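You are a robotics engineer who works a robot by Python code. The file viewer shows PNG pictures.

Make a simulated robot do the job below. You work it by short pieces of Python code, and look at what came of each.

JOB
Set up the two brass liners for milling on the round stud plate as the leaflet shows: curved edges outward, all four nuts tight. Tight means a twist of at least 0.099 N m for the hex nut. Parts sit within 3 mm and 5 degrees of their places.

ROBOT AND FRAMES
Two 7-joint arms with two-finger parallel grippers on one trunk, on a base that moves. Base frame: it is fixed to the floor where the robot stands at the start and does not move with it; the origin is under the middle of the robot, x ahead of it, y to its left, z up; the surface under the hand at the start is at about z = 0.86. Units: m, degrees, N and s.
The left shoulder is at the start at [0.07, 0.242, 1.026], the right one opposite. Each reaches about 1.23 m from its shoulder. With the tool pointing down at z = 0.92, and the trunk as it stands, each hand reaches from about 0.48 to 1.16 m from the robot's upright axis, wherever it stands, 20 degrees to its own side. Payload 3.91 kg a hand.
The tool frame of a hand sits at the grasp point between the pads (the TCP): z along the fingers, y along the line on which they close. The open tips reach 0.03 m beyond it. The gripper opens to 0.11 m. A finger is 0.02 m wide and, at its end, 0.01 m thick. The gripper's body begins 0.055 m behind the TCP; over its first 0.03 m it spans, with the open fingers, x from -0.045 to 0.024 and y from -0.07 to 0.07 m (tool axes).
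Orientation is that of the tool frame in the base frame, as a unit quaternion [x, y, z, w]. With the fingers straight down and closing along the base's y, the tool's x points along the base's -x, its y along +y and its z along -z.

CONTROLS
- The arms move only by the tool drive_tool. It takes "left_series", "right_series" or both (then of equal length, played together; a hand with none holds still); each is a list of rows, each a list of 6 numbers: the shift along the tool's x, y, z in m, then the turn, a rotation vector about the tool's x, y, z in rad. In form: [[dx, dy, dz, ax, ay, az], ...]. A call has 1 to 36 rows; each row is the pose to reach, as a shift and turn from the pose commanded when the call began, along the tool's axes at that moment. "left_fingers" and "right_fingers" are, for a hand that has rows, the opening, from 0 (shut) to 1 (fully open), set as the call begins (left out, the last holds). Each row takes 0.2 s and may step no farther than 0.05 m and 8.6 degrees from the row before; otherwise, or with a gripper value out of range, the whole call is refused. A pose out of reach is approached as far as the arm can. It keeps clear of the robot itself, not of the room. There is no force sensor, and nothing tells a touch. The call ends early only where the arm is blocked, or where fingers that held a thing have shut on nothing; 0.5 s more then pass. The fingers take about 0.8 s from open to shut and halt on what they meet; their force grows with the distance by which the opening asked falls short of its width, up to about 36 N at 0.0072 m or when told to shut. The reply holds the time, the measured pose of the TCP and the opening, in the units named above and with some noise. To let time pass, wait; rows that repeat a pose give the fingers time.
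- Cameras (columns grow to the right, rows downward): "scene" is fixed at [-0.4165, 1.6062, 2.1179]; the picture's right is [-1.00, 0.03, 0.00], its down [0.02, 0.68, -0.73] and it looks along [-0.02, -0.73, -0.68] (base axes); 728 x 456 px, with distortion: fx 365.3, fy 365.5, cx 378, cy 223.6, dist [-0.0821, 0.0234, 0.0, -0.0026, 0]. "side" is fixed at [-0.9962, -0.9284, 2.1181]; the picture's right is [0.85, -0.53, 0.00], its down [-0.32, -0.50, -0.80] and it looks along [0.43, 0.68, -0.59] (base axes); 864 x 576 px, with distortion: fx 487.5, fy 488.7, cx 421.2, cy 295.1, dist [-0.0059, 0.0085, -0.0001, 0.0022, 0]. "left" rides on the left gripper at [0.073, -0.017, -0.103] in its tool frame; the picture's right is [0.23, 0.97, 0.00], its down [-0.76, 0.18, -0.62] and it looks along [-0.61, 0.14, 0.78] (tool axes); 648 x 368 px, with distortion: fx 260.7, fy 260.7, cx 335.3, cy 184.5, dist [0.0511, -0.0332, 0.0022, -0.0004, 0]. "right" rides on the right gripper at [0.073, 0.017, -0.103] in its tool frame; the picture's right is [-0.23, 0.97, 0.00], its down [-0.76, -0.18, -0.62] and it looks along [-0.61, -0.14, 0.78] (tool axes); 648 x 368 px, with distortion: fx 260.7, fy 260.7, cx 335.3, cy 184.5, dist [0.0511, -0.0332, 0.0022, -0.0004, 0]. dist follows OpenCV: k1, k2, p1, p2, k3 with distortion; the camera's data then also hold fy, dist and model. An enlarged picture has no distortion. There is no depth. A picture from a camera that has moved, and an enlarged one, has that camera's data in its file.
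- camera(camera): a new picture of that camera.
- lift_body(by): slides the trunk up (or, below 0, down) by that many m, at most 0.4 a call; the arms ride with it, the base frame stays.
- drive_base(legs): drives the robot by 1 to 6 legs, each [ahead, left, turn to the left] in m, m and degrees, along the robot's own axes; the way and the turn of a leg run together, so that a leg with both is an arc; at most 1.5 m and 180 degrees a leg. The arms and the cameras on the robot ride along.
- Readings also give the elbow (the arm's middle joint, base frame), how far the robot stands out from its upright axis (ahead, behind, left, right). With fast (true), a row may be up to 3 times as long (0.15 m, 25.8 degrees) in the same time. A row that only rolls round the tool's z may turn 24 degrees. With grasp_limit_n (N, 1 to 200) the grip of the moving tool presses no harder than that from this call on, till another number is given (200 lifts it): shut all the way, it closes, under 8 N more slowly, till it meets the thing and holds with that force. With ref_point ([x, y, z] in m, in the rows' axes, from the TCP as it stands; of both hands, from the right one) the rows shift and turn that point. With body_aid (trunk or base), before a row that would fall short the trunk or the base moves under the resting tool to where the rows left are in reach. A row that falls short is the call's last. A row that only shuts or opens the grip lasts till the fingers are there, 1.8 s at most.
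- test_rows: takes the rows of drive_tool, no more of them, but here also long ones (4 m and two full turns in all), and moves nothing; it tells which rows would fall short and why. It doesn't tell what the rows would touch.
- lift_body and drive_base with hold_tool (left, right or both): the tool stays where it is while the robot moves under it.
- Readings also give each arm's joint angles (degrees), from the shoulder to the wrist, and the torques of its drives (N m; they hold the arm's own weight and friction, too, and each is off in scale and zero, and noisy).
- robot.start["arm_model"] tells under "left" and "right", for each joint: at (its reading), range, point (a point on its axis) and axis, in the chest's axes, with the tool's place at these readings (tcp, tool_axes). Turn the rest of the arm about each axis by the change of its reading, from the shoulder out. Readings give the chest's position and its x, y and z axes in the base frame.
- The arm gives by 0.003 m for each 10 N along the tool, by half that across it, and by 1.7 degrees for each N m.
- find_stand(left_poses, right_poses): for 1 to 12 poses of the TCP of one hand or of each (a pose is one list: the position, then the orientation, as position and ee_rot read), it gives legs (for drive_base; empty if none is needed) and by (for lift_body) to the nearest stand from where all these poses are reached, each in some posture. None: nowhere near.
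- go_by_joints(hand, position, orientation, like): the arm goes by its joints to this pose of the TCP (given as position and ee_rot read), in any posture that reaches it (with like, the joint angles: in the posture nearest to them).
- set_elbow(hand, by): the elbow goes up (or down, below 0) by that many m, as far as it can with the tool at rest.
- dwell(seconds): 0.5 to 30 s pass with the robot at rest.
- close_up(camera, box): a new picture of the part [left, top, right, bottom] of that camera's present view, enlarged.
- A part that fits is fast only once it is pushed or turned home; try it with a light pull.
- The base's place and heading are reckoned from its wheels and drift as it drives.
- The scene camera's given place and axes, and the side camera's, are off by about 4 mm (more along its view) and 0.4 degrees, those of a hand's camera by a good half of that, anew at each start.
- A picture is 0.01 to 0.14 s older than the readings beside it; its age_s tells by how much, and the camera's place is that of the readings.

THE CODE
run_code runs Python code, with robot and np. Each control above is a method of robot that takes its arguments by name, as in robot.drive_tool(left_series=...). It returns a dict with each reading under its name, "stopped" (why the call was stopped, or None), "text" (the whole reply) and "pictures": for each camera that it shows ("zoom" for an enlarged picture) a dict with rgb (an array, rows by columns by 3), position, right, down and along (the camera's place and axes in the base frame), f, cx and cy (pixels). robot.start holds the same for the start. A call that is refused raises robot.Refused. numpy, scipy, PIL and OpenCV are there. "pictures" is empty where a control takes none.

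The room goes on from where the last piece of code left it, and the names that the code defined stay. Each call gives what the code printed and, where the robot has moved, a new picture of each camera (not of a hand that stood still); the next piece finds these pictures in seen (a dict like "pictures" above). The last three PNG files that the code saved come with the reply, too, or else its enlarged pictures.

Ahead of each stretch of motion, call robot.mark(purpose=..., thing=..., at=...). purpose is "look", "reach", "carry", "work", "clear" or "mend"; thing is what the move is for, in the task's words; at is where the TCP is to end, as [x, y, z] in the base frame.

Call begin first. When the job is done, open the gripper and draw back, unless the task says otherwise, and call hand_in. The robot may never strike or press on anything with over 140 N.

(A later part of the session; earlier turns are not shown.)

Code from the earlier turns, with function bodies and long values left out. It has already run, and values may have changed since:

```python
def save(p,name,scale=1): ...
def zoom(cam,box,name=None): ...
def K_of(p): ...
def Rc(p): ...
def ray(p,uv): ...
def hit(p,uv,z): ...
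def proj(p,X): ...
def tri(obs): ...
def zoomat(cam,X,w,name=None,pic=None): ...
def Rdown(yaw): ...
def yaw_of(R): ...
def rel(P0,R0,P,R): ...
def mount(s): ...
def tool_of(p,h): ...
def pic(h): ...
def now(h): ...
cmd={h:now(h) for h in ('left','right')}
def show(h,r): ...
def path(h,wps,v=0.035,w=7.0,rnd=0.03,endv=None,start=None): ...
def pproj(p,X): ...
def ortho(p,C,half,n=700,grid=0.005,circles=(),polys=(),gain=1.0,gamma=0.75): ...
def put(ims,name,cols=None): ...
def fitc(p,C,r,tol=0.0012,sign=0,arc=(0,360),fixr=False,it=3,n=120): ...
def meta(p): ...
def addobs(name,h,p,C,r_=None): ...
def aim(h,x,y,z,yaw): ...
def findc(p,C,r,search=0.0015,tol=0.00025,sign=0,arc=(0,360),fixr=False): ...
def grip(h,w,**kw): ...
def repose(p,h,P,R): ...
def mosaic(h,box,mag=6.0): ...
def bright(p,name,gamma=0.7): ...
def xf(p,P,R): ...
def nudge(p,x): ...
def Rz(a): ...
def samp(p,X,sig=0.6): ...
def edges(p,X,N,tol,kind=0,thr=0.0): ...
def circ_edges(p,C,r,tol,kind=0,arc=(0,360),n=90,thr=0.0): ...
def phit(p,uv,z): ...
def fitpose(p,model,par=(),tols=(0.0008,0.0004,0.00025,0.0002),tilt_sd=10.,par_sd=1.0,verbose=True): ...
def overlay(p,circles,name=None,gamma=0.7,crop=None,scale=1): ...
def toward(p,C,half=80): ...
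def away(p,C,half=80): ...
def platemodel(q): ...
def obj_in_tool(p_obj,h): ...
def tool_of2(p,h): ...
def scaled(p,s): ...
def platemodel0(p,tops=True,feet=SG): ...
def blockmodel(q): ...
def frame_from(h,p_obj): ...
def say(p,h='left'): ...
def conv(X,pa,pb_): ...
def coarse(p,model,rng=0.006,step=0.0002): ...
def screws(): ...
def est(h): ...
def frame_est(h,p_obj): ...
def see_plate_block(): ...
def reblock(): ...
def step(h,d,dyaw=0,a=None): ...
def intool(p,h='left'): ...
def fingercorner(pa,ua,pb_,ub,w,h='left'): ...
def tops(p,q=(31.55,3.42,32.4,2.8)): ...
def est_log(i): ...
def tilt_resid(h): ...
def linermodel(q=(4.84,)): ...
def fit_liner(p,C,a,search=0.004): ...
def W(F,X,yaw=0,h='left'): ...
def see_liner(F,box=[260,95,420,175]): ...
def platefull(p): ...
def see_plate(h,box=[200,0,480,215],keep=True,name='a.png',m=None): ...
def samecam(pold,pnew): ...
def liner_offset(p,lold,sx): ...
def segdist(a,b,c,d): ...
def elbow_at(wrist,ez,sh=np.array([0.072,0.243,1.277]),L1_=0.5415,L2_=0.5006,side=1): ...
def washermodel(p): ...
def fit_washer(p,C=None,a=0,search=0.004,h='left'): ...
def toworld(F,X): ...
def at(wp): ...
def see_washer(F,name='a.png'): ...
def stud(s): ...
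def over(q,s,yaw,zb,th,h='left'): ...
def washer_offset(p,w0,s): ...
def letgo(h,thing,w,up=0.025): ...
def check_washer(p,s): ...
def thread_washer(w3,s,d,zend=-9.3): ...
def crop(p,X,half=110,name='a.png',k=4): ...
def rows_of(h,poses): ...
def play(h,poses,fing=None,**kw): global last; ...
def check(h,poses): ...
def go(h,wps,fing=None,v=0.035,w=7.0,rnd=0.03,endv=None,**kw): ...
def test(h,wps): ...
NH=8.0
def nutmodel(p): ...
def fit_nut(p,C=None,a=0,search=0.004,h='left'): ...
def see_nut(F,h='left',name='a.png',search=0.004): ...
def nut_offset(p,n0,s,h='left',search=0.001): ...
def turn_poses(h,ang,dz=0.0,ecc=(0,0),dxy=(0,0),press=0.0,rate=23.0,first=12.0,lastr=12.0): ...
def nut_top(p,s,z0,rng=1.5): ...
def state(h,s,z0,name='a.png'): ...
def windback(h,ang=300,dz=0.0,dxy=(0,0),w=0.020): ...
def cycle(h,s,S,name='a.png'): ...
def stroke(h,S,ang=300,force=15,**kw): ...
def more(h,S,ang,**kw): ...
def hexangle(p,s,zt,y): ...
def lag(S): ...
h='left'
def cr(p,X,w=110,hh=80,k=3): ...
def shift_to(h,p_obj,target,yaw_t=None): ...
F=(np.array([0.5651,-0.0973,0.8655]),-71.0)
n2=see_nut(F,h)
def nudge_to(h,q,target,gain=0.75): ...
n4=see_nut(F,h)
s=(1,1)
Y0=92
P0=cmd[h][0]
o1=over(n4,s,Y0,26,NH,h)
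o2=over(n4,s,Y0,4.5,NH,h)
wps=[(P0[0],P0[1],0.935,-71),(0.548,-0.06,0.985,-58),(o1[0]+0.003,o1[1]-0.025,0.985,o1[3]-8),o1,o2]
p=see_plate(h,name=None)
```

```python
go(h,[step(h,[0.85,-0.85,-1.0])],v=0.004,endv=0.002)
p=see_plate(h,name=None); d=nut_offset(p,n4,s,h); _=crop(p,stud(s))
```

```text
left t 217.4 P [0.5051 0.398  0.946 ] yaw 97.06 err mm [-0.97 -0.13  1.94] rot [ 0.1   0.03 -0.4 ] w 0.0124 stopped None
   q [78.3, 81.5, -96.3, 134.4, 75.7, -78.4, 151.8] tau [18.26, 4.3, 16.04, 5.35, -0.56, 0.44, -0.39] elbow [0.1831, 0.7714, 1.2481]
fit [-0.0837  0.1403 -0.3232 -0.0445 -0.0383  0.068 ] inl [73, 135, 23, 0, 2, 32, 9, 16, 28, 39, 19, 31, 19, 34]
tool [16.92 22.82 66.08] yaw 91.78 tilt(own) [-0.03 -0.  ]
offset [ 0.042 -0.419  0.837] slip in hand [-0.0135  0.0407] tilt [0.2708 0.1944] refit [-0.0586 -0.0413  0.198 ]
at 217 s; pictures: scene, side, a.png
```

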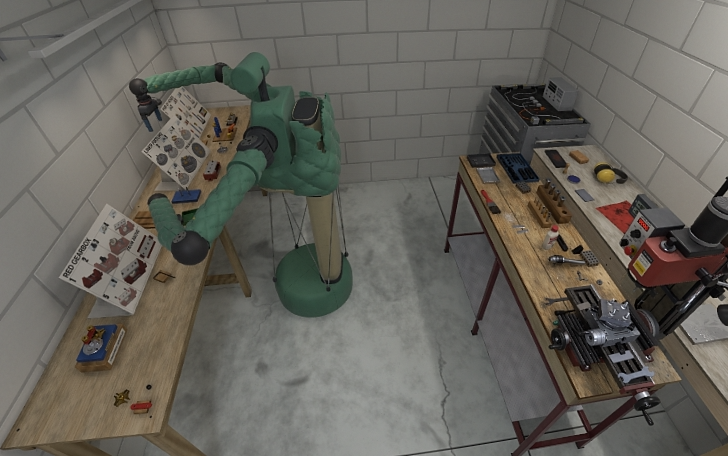

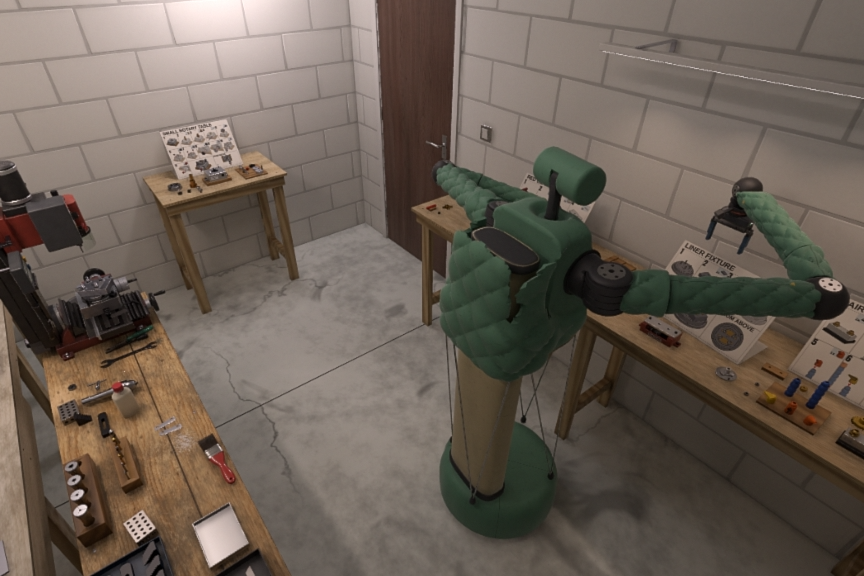

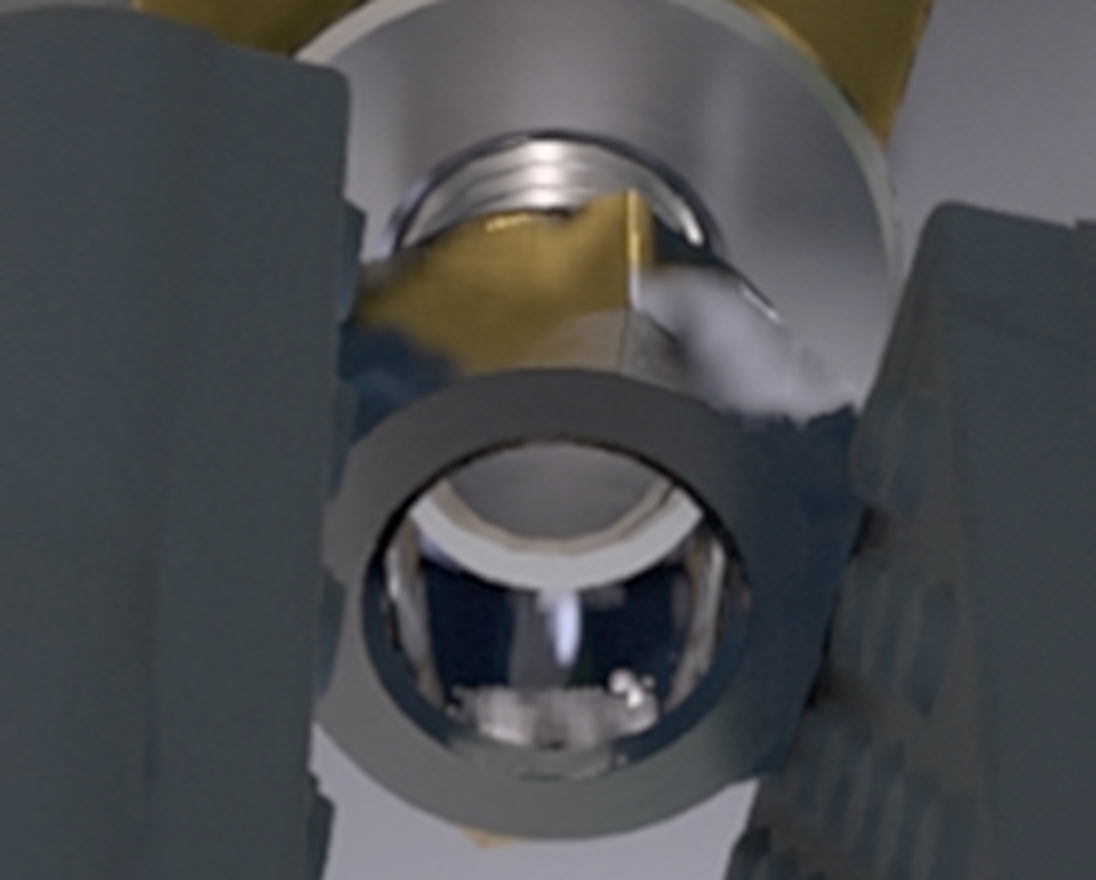

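```python
go(h,[step(h,[0.0,0.1,-3.6])],v=0.002,endv=0.0015)
p=see_plate(h,name=None); d=nut_offset(p,n4,s,h); _=crop(p,stud(s)); print(nut_top(p,s,38.2))
```

```text
left t 218.1 P [0.5044 0.3983 0.9426] yaw 97.17 err mm [-1.68  0.03  2.07] rot [ 0.04  0.24 -0.29] w 0.0124 stopped None
   q [78.0, 81.3, -96.4, 134.1, 75.7, -78.4, 151.7] tau [18.61, 2.55, 17.04, 2.52, -1.53, 1.54, -0.5] elbow [0.1829, 0.7709, 1.2492]
fit [ 0.1942 -0.2213  1.0228 -0.0728 -0.0891  0.0104] inl [74, 139, 25, 0, 1, 31, 4, 19, 27, 39, 22, 28, 19, 34]
tool [17.11 22.99 63.84] yaw 91.78 tilt(own) [ 0.19 -0.05]
offset [ 0.1035 -0.2222 -1.3989] slip in hand [-0.0396  0.0575] tilt [ 0.3077 -0.0375] refit [-0.0421  0.2165 -2.247 ]
(np.float64(38.13519856326694), np.float64(0.004860948836357766), np.float64(37.98781538137455))
at 218 s; pictures: scene, side, a.png
```

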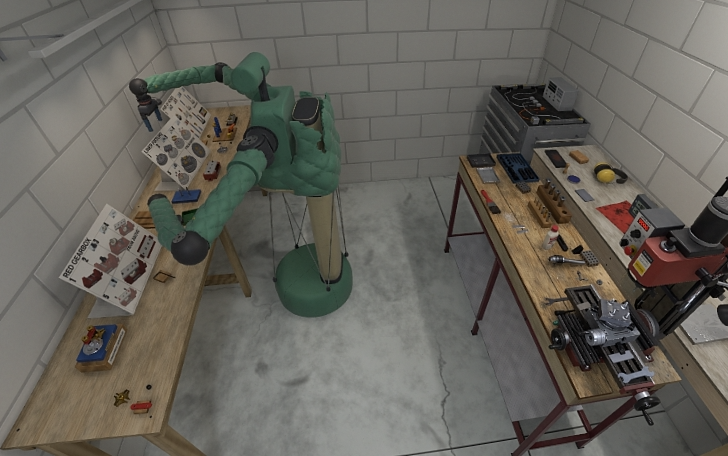

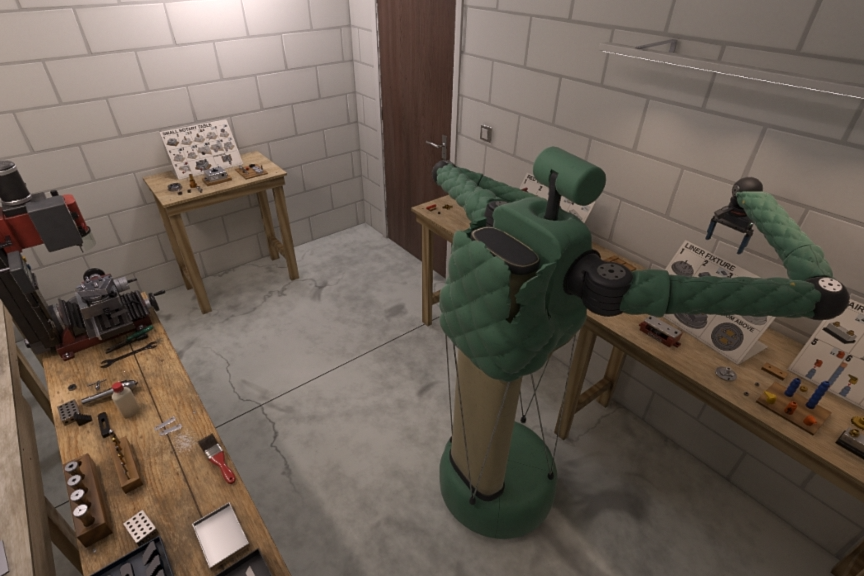

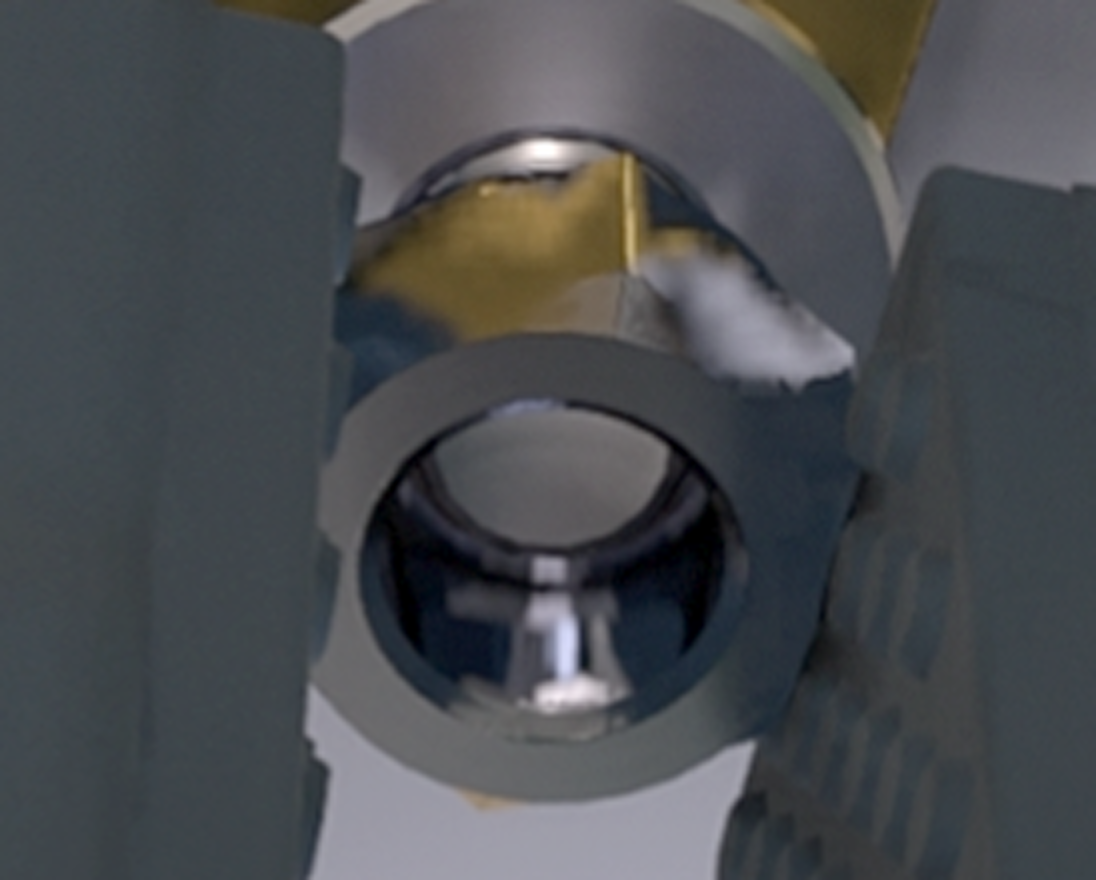

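```python
robot.mark(purpose='work',thing='second hex nut',at=at(cmd[h][0]-[0,0,0.0062]))
poses=turn_poses(h,-305,-0.8,(-0.66,0),rate=21,first=10,lastr=10); check(h,poses)
r=play(h,poses,0.0,grasp_limit_n=30)
S=state(h,s,37.1); d=nut_offset(S['p'],n4,s,h)
```

```text
left t 221.8 P [0.505  0.3996 0.9434] yaw 152.43 err mm [-0.61  1.71  3.68] rot [ 0.39  0.04 -0.04] w 0.0122 stopped None
   q [84.6, 81.2, -103.4, 134.4, 75.5, -77.4, -152.4] tau [19.83, -1.09, 17.3, 5.45, -0.88, 1.26, -0.4] elbow [0.185, 0.7723, 1.2543]
fit [-0.1583 -0.0157  0.0024  0.04    0.0912  0.0015] inl [64, 81, 60, 60, 10, 4, 1, 23, 15, 25, 3, 4, 12, 29]
tool [16.53 22.5  62.82] yaw 147.05 tilt(own) [-0.25 -0.29]
nut top 37.04 (side 0.02, by size 37.23) tool over top 25.78 axis off plate [-0.5259  0.3497] own [ 0.6315 -0.0073]
offset [ 0.271  -0.0574 -2.4224] slip in hand [-0.0159 -0.0018] tilt [-0.3334  0.513 ] refit [-0.5604  0.2161 -3.7839]
at 222 s; pictures: scene, left, side, a.png
```

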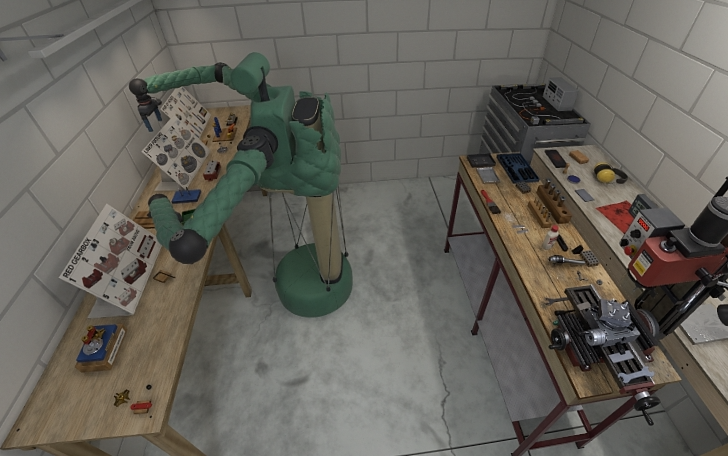

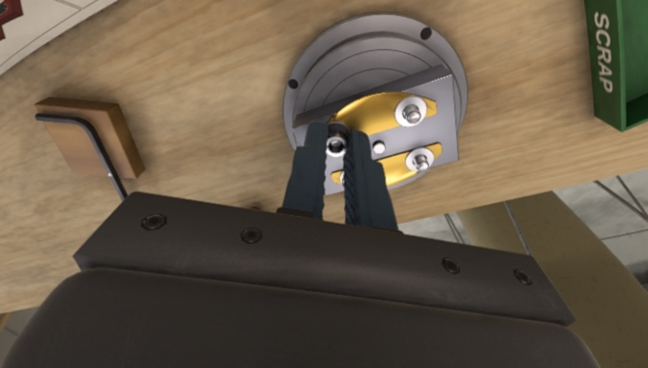

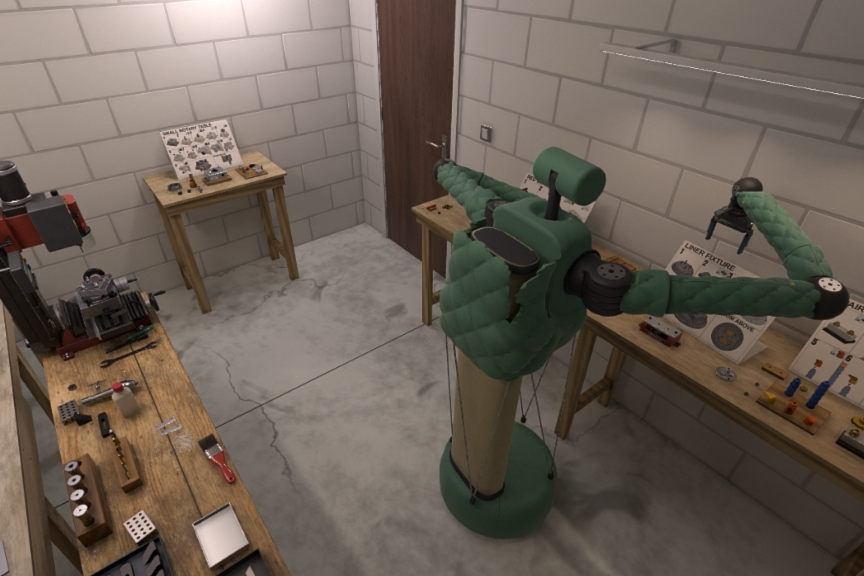

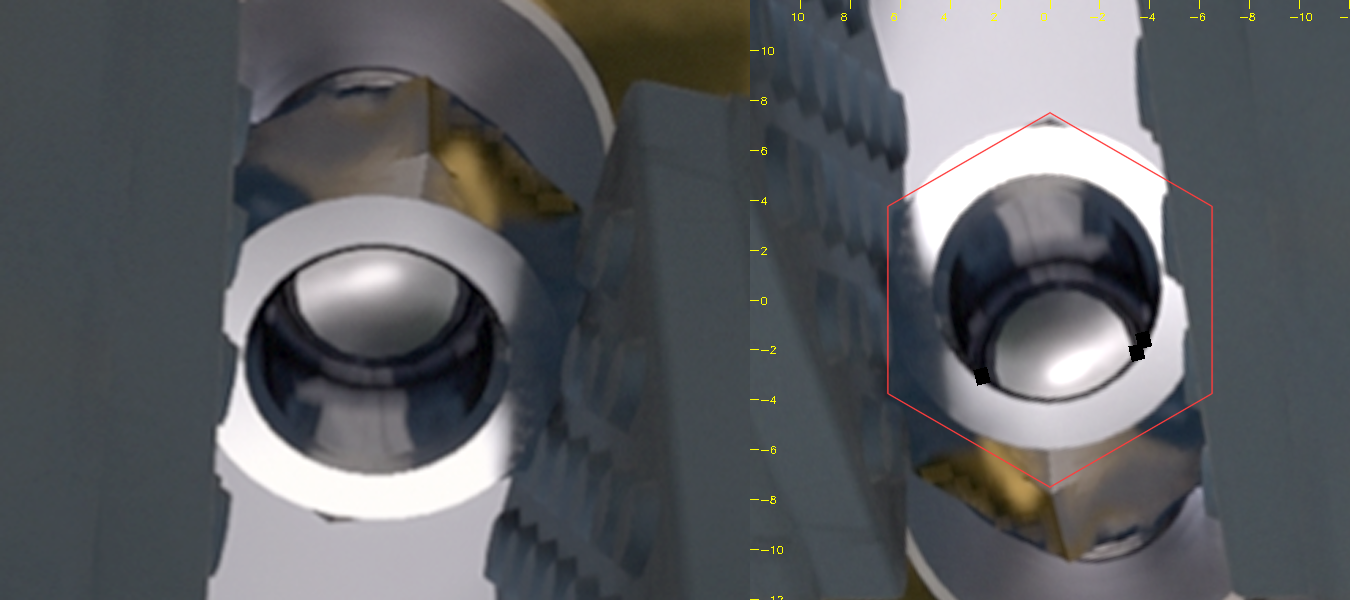

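```python
r=windback(h,300,1.1,tuple(-0.7*S['e'])); S=state(h,s,S['z']); lag(S)
```

```text
left t 225.9 P [0.5068 0.3975 0.9434] yaw 92.53 err mm [ 0.89 -0.19  2.64] rot [ 0.24 -0.19  0.06] w 0.02 stopped None
   q [78.1, 81.2, -96.5, 134.2, 75.1, -78.1, 147.4] tau [19.16, 5.66, 16.66, 5.55, -0.54, 0.5, -0.43] elbow [0.1859, 0.7702, 1.2487]
fit [ 0.2304 -0.0603  0.2859 -0.0957 -0.0892 -0.0241] inl [74, 124, 20, 0, 4, 35, 4, 21, 31, 39, 21, 29, 20, 36]
tool [18.71 21.66 63.34] yaw 87.07 tilt(own) [-0.24 -0.06]
nut top 37.11 (side 0.01, by size 36.91) tool over top 26.23 axis off plate [ 1.8305 -0.6468] own [-0.5523 -1.8611]
lag 0.0 nut angle mod 60: 27.1
at 226 s; pictures: scene, left, side, a.png
```

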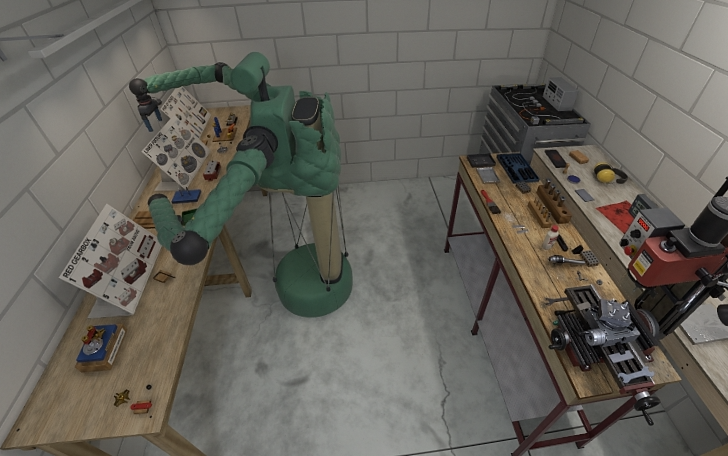

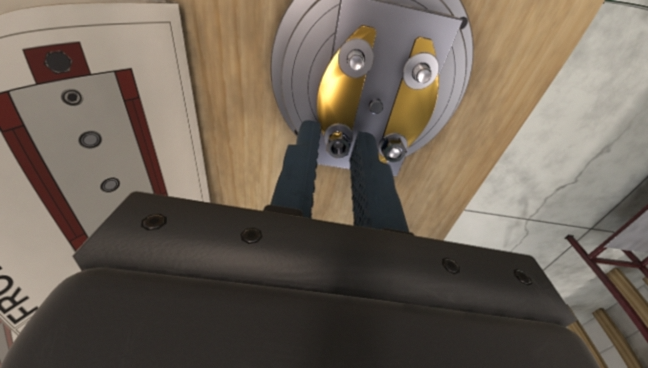

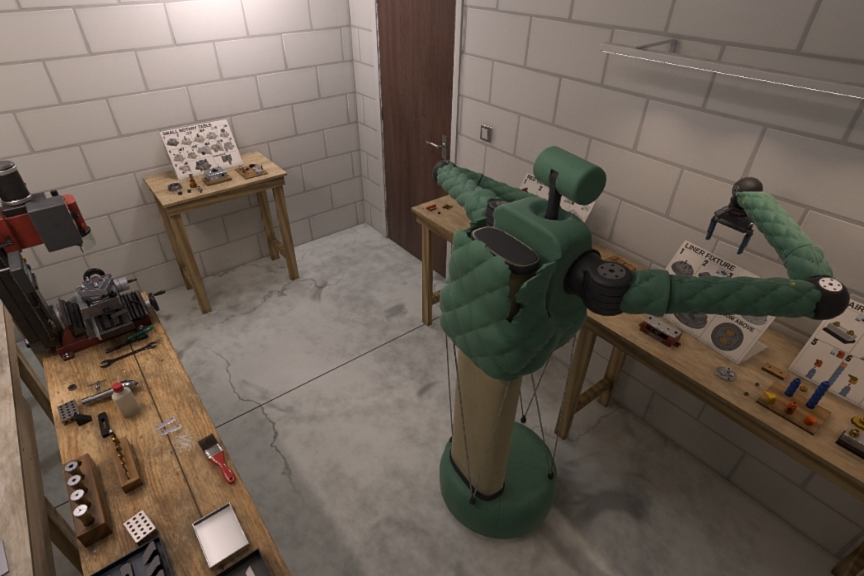

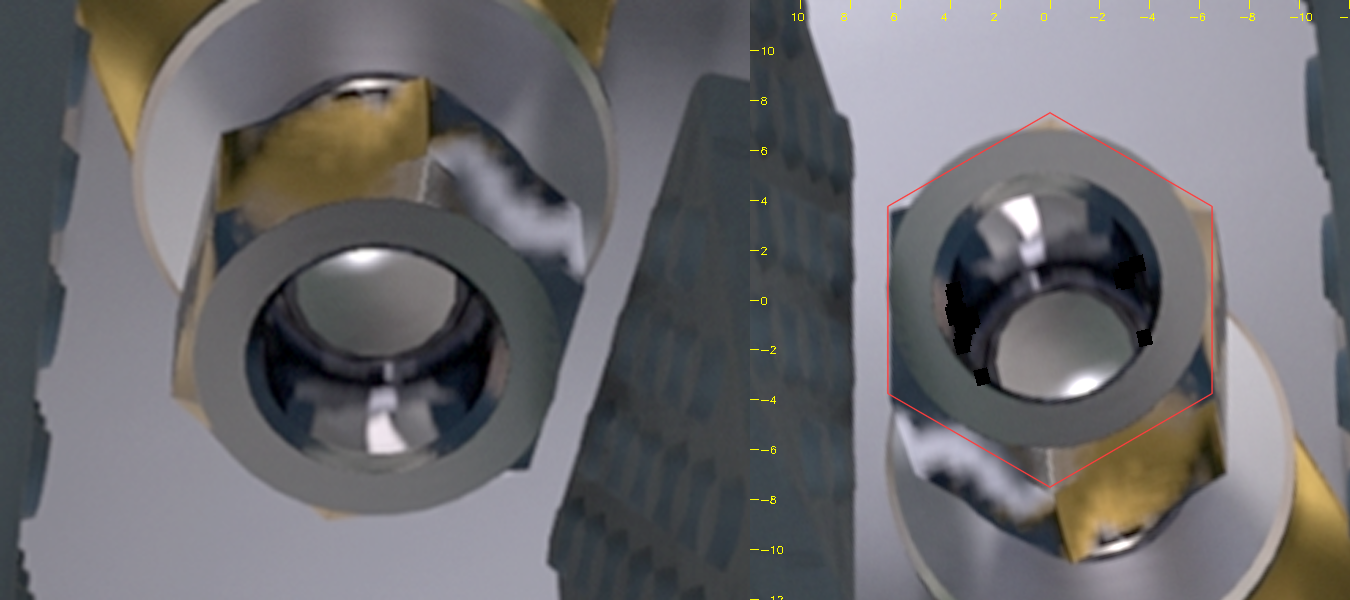

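```python
wp=step(h,[-1.3,0.3,0]); play(h,[(np.array(wp[:3]),cmd[h][1])]); S=state(h,s,S['z'],None)
assert abs(S['eo'][1])<1.5
S=cycle(h,s,S); lag(S)
```

```text
left t 226.4 P [0.5049 0.3969 0.9423] yaw 92.42 err mm [ 0.24 -0.96  1.52] rot [-0.11 -0.13 -0.05] w 0.02 stopped None
   q [77.9, 81.4, -96.6, 134.4, 75.0, -77.8, 147.3] tau [18.37, 4.48, 16.27, 5.61, -0.46, 0.51, -0.39] elbow [0.1835, 0.7741, 1.2505]
fit [-0.1715  0.1981 -0.6603  0.0013 -0.1308  0.0258] inl [62, 128, 25, 0, 5, 34, 9, 23, 31, 39, 21, 25, 21, 32]
tool [16.61 21.92 62.07] yaw 87.06 tilt(own) [-0.19  0.05]
nut top 37.10 (side 0.00, by size 36.88) tool over top 24.97 axis off plate [-0.2986 -0.4392] own [-0.4539  0.2757]
left t 230.5 P [0.5044 0.3973 0.9401] yaw 152.17 err mm [-0.73 -0.87  0.32] rot [-0.1  -0.23 -0.29] w 0.0126 stopped None
   q [83.9, 81.4, -102.9, 134.4, 75.3, -76.7, -153.0] tau [17.73, 2.11, 15.77, 7.22, 0.18, 0.04, -0.34] elbow [0.1863, 0.7717, 1.2533]
fit [ 0.4155 -0.1241  0.9555  0.0125  0.0465  0.0445] inl [75, 83, 60, 60, 10, 4, 9, 27, 14, 28, 4, 8, 13, 30]
tool [17.4  22.13 61.52] yaw 146.78 tilt(own) [0.08 0.28]
nut top 36.03 (side 0.02, by size 36.09) tool over top 25.49 axis off plate [ 0.4925 -0.3118] own [-0.5828 -0.009 ]
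left t 234.2 P [0.5041 0.3988 0.9432] yaw 92.69 err mm [-0.76  0.49  2.82] rot [-0.09 -0.23  0.22] w 0.0197 stopped None
   q [79.4, 81.6, -98.0, 134.4, 75.3, -77.5, 147.3] tau [18.24, 3.91, 16.05, 5.32, -0.46, 0.54, -0.41] elbow [0.1837, 0.7731, 1.2511]
fit [ 0.047   0.0774  0.0471 -0.0588 -0.0553  0.0218] inl [69, 133, 22, 0, 2, 33, 7, 30, 33, 39, 22, 27, 21, 33]
tool [17.04 22.9  63.28] yaw 87.28 tilt(own) [-0.29  0.23]
nut top 36.06 (side 0.01, by size 35.90) tool over top 27.22 axis off plate [0.177  0.4474] own [ 0.4553 -0.1555]
lag -1.25 nut angle mod 60: 26.0
at 234 s; pictures: scene, side, a.png
```

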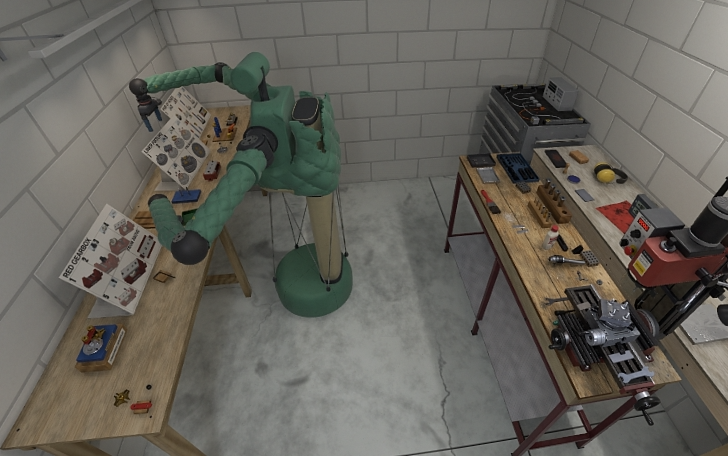

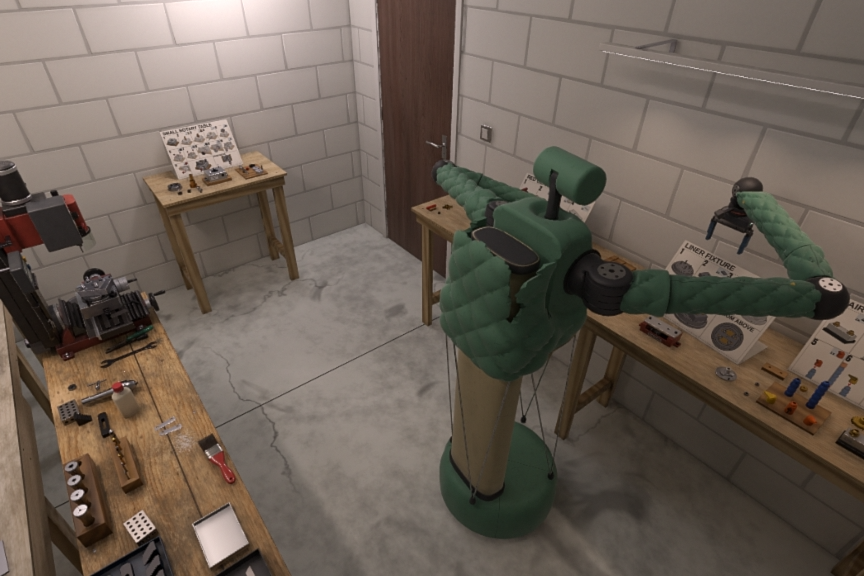

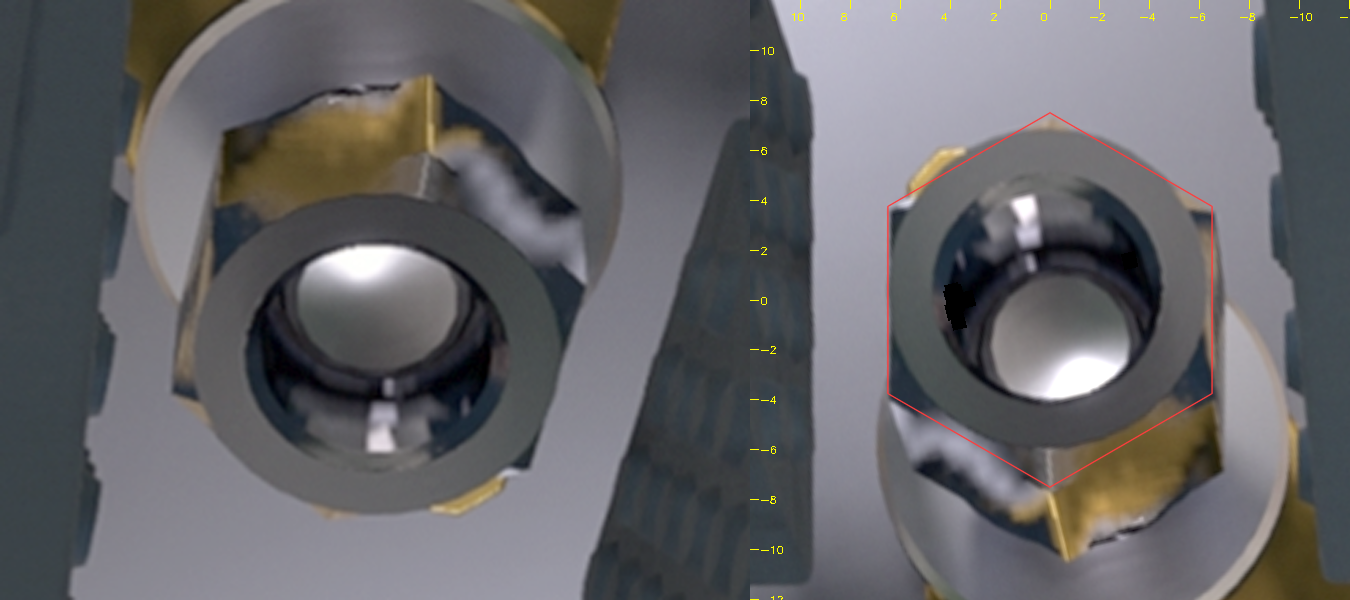

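```python
for i in range(3):
    assert abs(S['eo'][1])<1.7 and abs(S['eo'][0])<2.5 and 24.6<S['over']<27.9
    S=cycle(h,s,S); l=lag(S); assert abs(l)<8
```

```text
left t 238.2 P [0.5031 0.3989 0.9422] yaw 152.22 err mm [-1.3   0.85  2.85] rot [ 0.21 -0.06 -0.25] w 0.0126 stopped None
   q [84.4, 81.3, -103.3, 134.5, 75.3, -77.1, -152.6] tau [18.57, -0.8, 16.76, 7.37, 0.22, 1.14, -0.27] elbow [0.188, 0.7739, 1.2547]
fit [-0.0693 -0.1281 -0.0243 -0.0156 -0.0783  0.0877] inl [68, 80, 60, 60, 5, 0, 13, 40, 14, 30, 6, 8, 12, 36]
tool [16.46 22.47 62.03] yaw 146.90 tilt(own) [-0.21  0.1 ]
nut top 35.03 (side 0.02, by size 34.79) tool over top 26.99 axis off plate [-0.4376  0.202 ] own [0.4769 0.0698]
left t 242.0 P [0.5054 0.3982 0.9417] yaw 92.58 err mm [0.7 0.3 2.9] rot [-0.05  0.08  0.12] w 0.0199 stopped None
   q [77.7, 81.3, -96.3, 134.2, 75.4, -78.1, 147.2] tau [19.55, 4.41, 16.78, 5.73, -0.38, 0.34, -0.48] elbow [0.1848, 0.7717, 1.248]
fit [-0.2332  0.3783 -1.1269  0.0611  0.0574  0.0051] inl [66, 129, 25, 0, 3, 36, 16, 38, 32, 38, 20, 25, 21, 33]
tool [16.89 22.21 60.85] yaw 87.21 tilt(own) [0.18 0.04]
nut top 35.04 (side 0.00, by size 34.82) tool over top 25.82 axis off plate [-0.2039 -0.1344] own [-0.1442  0.1971]
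lag 0.0 nut angle mod 60: 27.2
left t 246.1 P [0.5056 0.3977 0.941 ] yaw 152.18 err mm [ 0.72 -0.24  3.24] rot [ 0.27 -0.01 -0.28] w 0.0125 stopped None
   q [84.3, 81.0, -103.5, 134.2, 75.3, -77.0, -152.7] tau [18.19, -0.98, 15.73, 6.99, -0.1, 1.24, -0.43] elbow [0.1896, 0.7684, 1.2572]
fit [-0.3607  0.0043 -0.6197 -0.0951 -0.0081  0.1014] inl [66, 79, 60, 60, 12, 2, 21, 38, 11, 31, 4, 7, 13, 37]
tool [17.34 21.98 60.42] yaw 146.90 tilt(own) [-0.1  -0.01]
nut top 33.98 (side 0.01, by size 33.80) tool over top 26.44 axis off plate [ 0.36  -0.301] own [-0.4659  0.0555]
left t 249.8 P [0.5026 0.3972 0.9395] yaw 92.49 err mm [-2.19 -0.8   1.4 ] rot [ 0.01 -0.21  0.02] w 0.0192 stopped None
   q [77.3, 81.4, -96.2, 134.4, 74.8, -77.7, 147.4] tau [18.49, 5.54, 16.36, 6.1, -0.41, 0.53, -0.41] elbow [0.1866, 0.7736, 1.2496]
fit [ 0.017  -0.3144  0.8115  0.0011  0.0063  0.1112] inl [61, 132, 24, 0, 2, 35, 32, 38, 31, 39, 22, 26, 18, 34]
tool [16.24 21.86 60.72] yaw 87.19 tilt(own) [-0.22  0.04]
nut top 34.01 (side 0.00, by size 33.78) tool over top 26.70 axis off plate [-0.6496 -0.4971] own [-0.5284  0.6244]
lag 0.0 nut angle mod 60: 27.2
left t 253.9 P [0.5047 0.3978 0.9389] yaw 152.37 err mm [-0.92 -0.5   1.82] rot [-0.16  0.21 -0.1 ] w 0.0128 stopped None
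   q [84.1, 81.1, -103.5, 134.0, 75.4, -76.6, -152.8] tau [17.61, 1.93, 15.5, 5.34, -0.43, 0.2, -0.4] elbow [0.1867, 0.7705, 1.2564]
fit [-0.228  -0.0474 -0.3231  0.0345 -0.0952 -0.0148] inl [74, 78, 60, 54, 6, 2, 13, 40, 11, 32, 7, 13, 12, 37]
tool [17.74 21.94 59.07] yaw 146.93 tilt(own) [ 0.17 -0.03]
nut top 32.96 (side 0.01, by size 32.79) tool over top 26.11 axis off plate [ 0.6812 -0.4564] own [-0.8199  0.0107]
left t 257.5 P [0.5036 0.3975 0.9378] yaw 92.44 err mm [-1.63 -0.99  0.93] rot [-0.18  0.11 -0.03] w 0.0195 stopped None
   q [79.0, 81.4, -98.1, 134.2, 75.2, -77.5, 147.1] tau [18.4, 4.69, 16.78, 5.85, -0.56, 0.61, -0.49] elbow [0.1824, 0.7726, 1.2505]
fit [ 0.0632 -0.2054  0.7544 -0.0168 -0.0101 -0.0961] inl [68, 128, 23, 0, 2, 35, 23, 31, 32, 39, 22, 27, 20, 33]
tool [16.17 22.21 59.05] yaw 86.95 tilt(own) [0.13 0.18]
nut top 32.94 (side 0.01, by size 32.83) tool over top 26.10 axis off plate [-0.9007 -0.2114] own [-0.259   0.8882]
lag -0.5 nut angle mod 60: 26.5
at 257 s; pictures: scene, left, side, a.png
```

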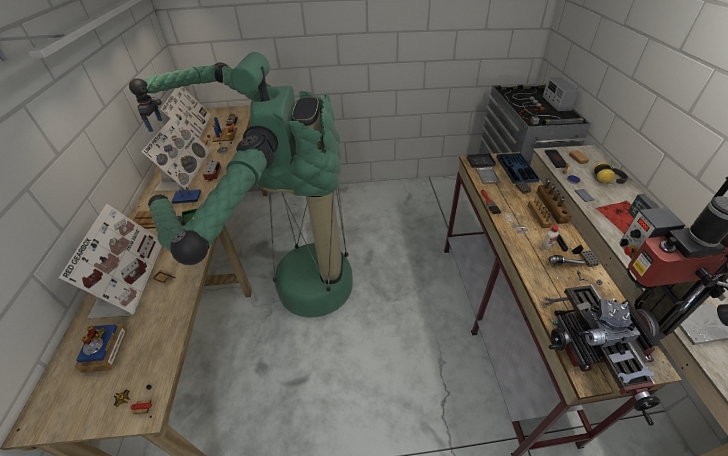

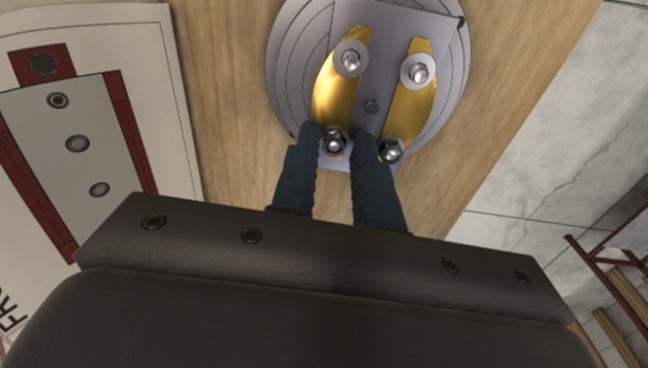

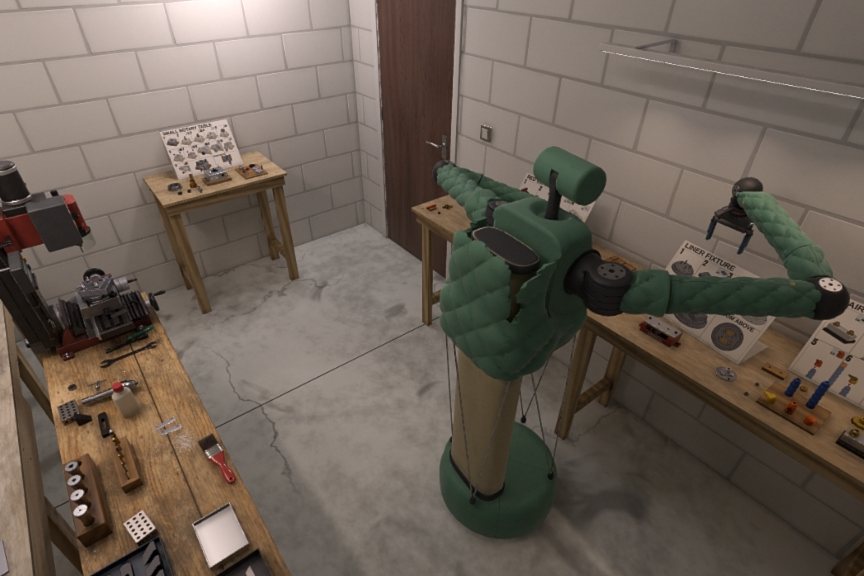

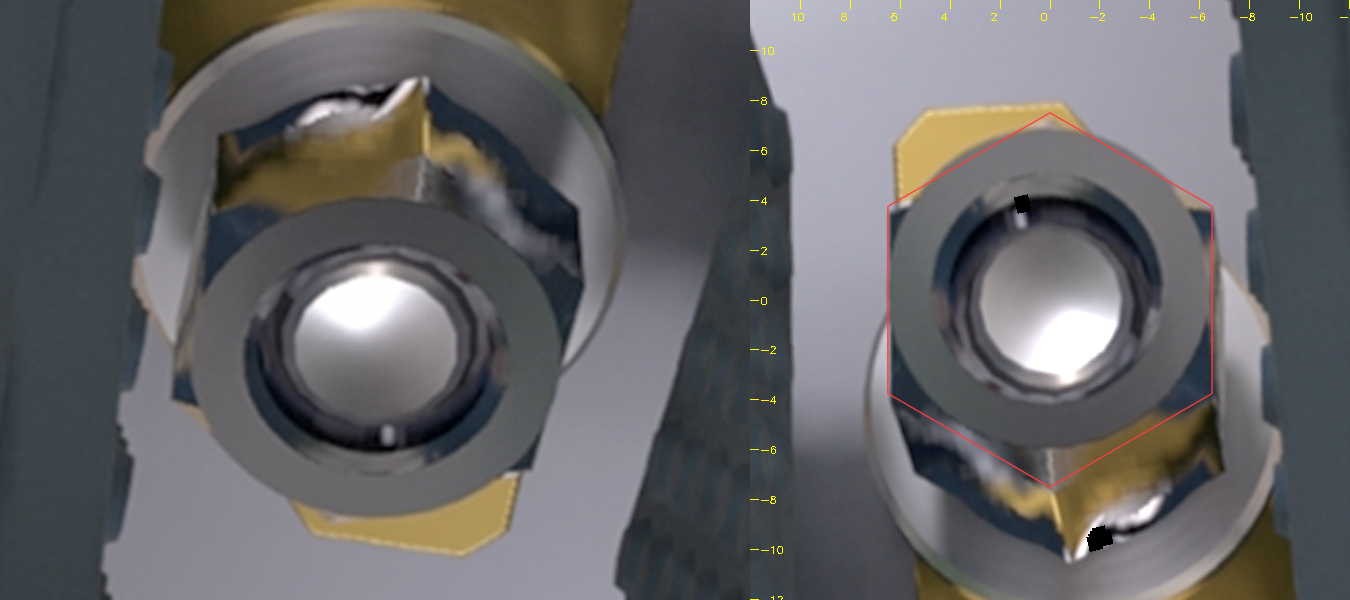

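```python
r=stroke(h,S,292,200,lastr=8); S=state(h,s,31.98); lag(S); print(r['text'].split('\n')[13])
```

```text
left t 261.1 P [0.5034 0.3983 0.9381] yaw 160.41 err mm [-2.48 -0.38  2.24] rot [-0.04  0.55 -0.06] w 0.0123 stopped None
   q [82.7, 81.0, -102.0, 133.8, 75.7, -77.1, -144.9] tau [20.33, 1.27, 17.69, 2.49, -1.92, 1.45, -0.37] elbow [0.1867, 0.7697, 1.2516]
fit [ 0.0287 -0.1905  0.0588  0.0653 -0.0403  0.0933] inl [69, 81, 60, 60, 6, 3, 18, 36, 11, 34, 14, 9, 13, 34]
tool [16.54 22.63 58.44] yaw 155.04 tilt(own) [ 0.19 -0.45]
nut top 31.95 (side 0.01, by size 31.71) tool over top 26.49 axis off plate [-0.709   0.3085] own [0.7729 0.0195]
lag 0.0 nut angle mod 60: 35.0
left joints allow a turn about the tool's z of: [20.0, -310.0]
at 261 s; pictures: scene, left, side, a.png
```

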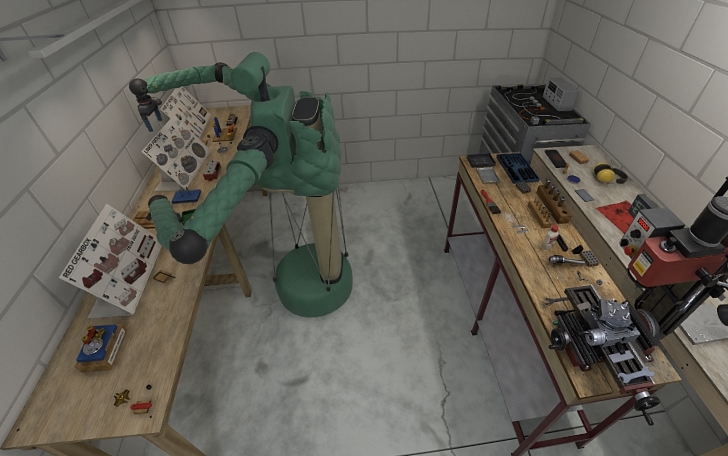

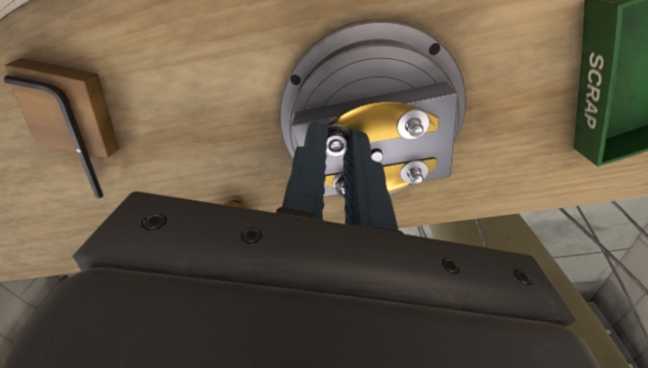

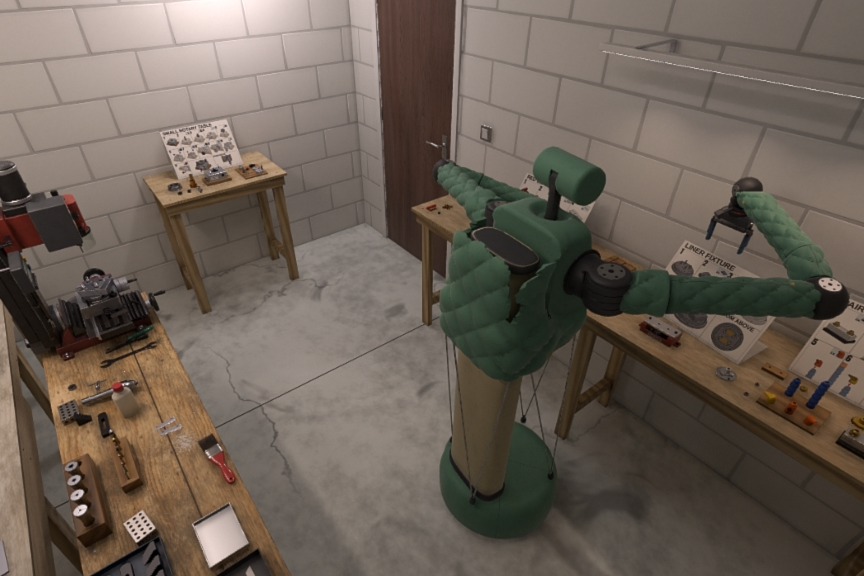

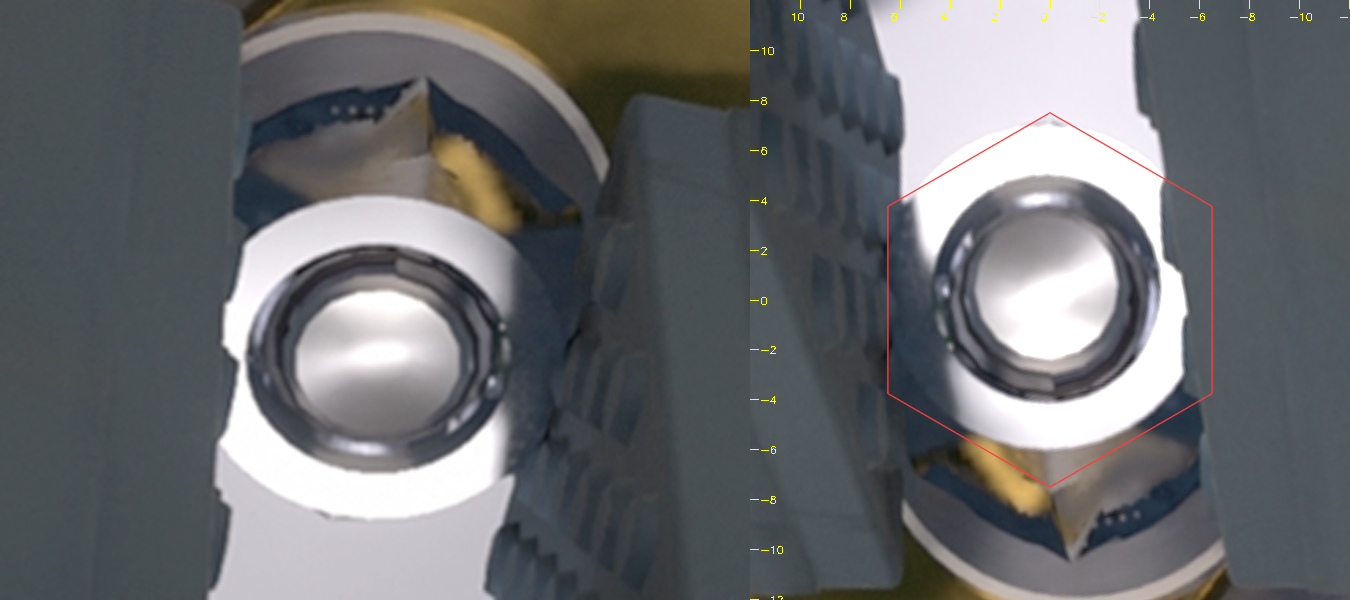

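```python
poses=turn_poses(h,-20,0,(-S['eo'][0],0),rate=10,first=8,lastr=5); check(h,poses); r=play(h,poses)
S=state(h,s,31.9); lag(S); print(r['text'].split('\n')[13])
```

```text
left t 262.2 P [0.5038 0.3983 0.9381] yaw 140.72 err mm [-2.31 -0.6   2.22] rot [0.02 0.49 0.25] w 0.0124 stopped None
   q [84.7, 80.9, -104.2, 133.8, 75.7, -76.8, -164.5] tau [20.79, -0.61, 18.2, 2.73, -2.06, 1.85, -0.66] elbow [0.1892, 0.7703, 1.2543]
fit [ 0.0143 -0.1484  0.1027  0.0177 -0.043   0.1093] inl [80, 83, 60, 60, 7, 8, 17, 33, 18, 33, 2, 0, 11, 37]
tool [16.77 22.76 58.41] yaw 135.37 tilt(own) [ 0.29 -0.36]
nut top 31.92 (side 0.01, by size 31.86) tool over top 26.49 axis off plate [-0.4587  0.4482] own [0.6413 0.0032]
lag 0.75 nut angle mod 60: 16.1
left joints allow a turn about the tool's z of: [0.0, -330.0]
at 262 s; pictures: scene, left, side, a.png
```

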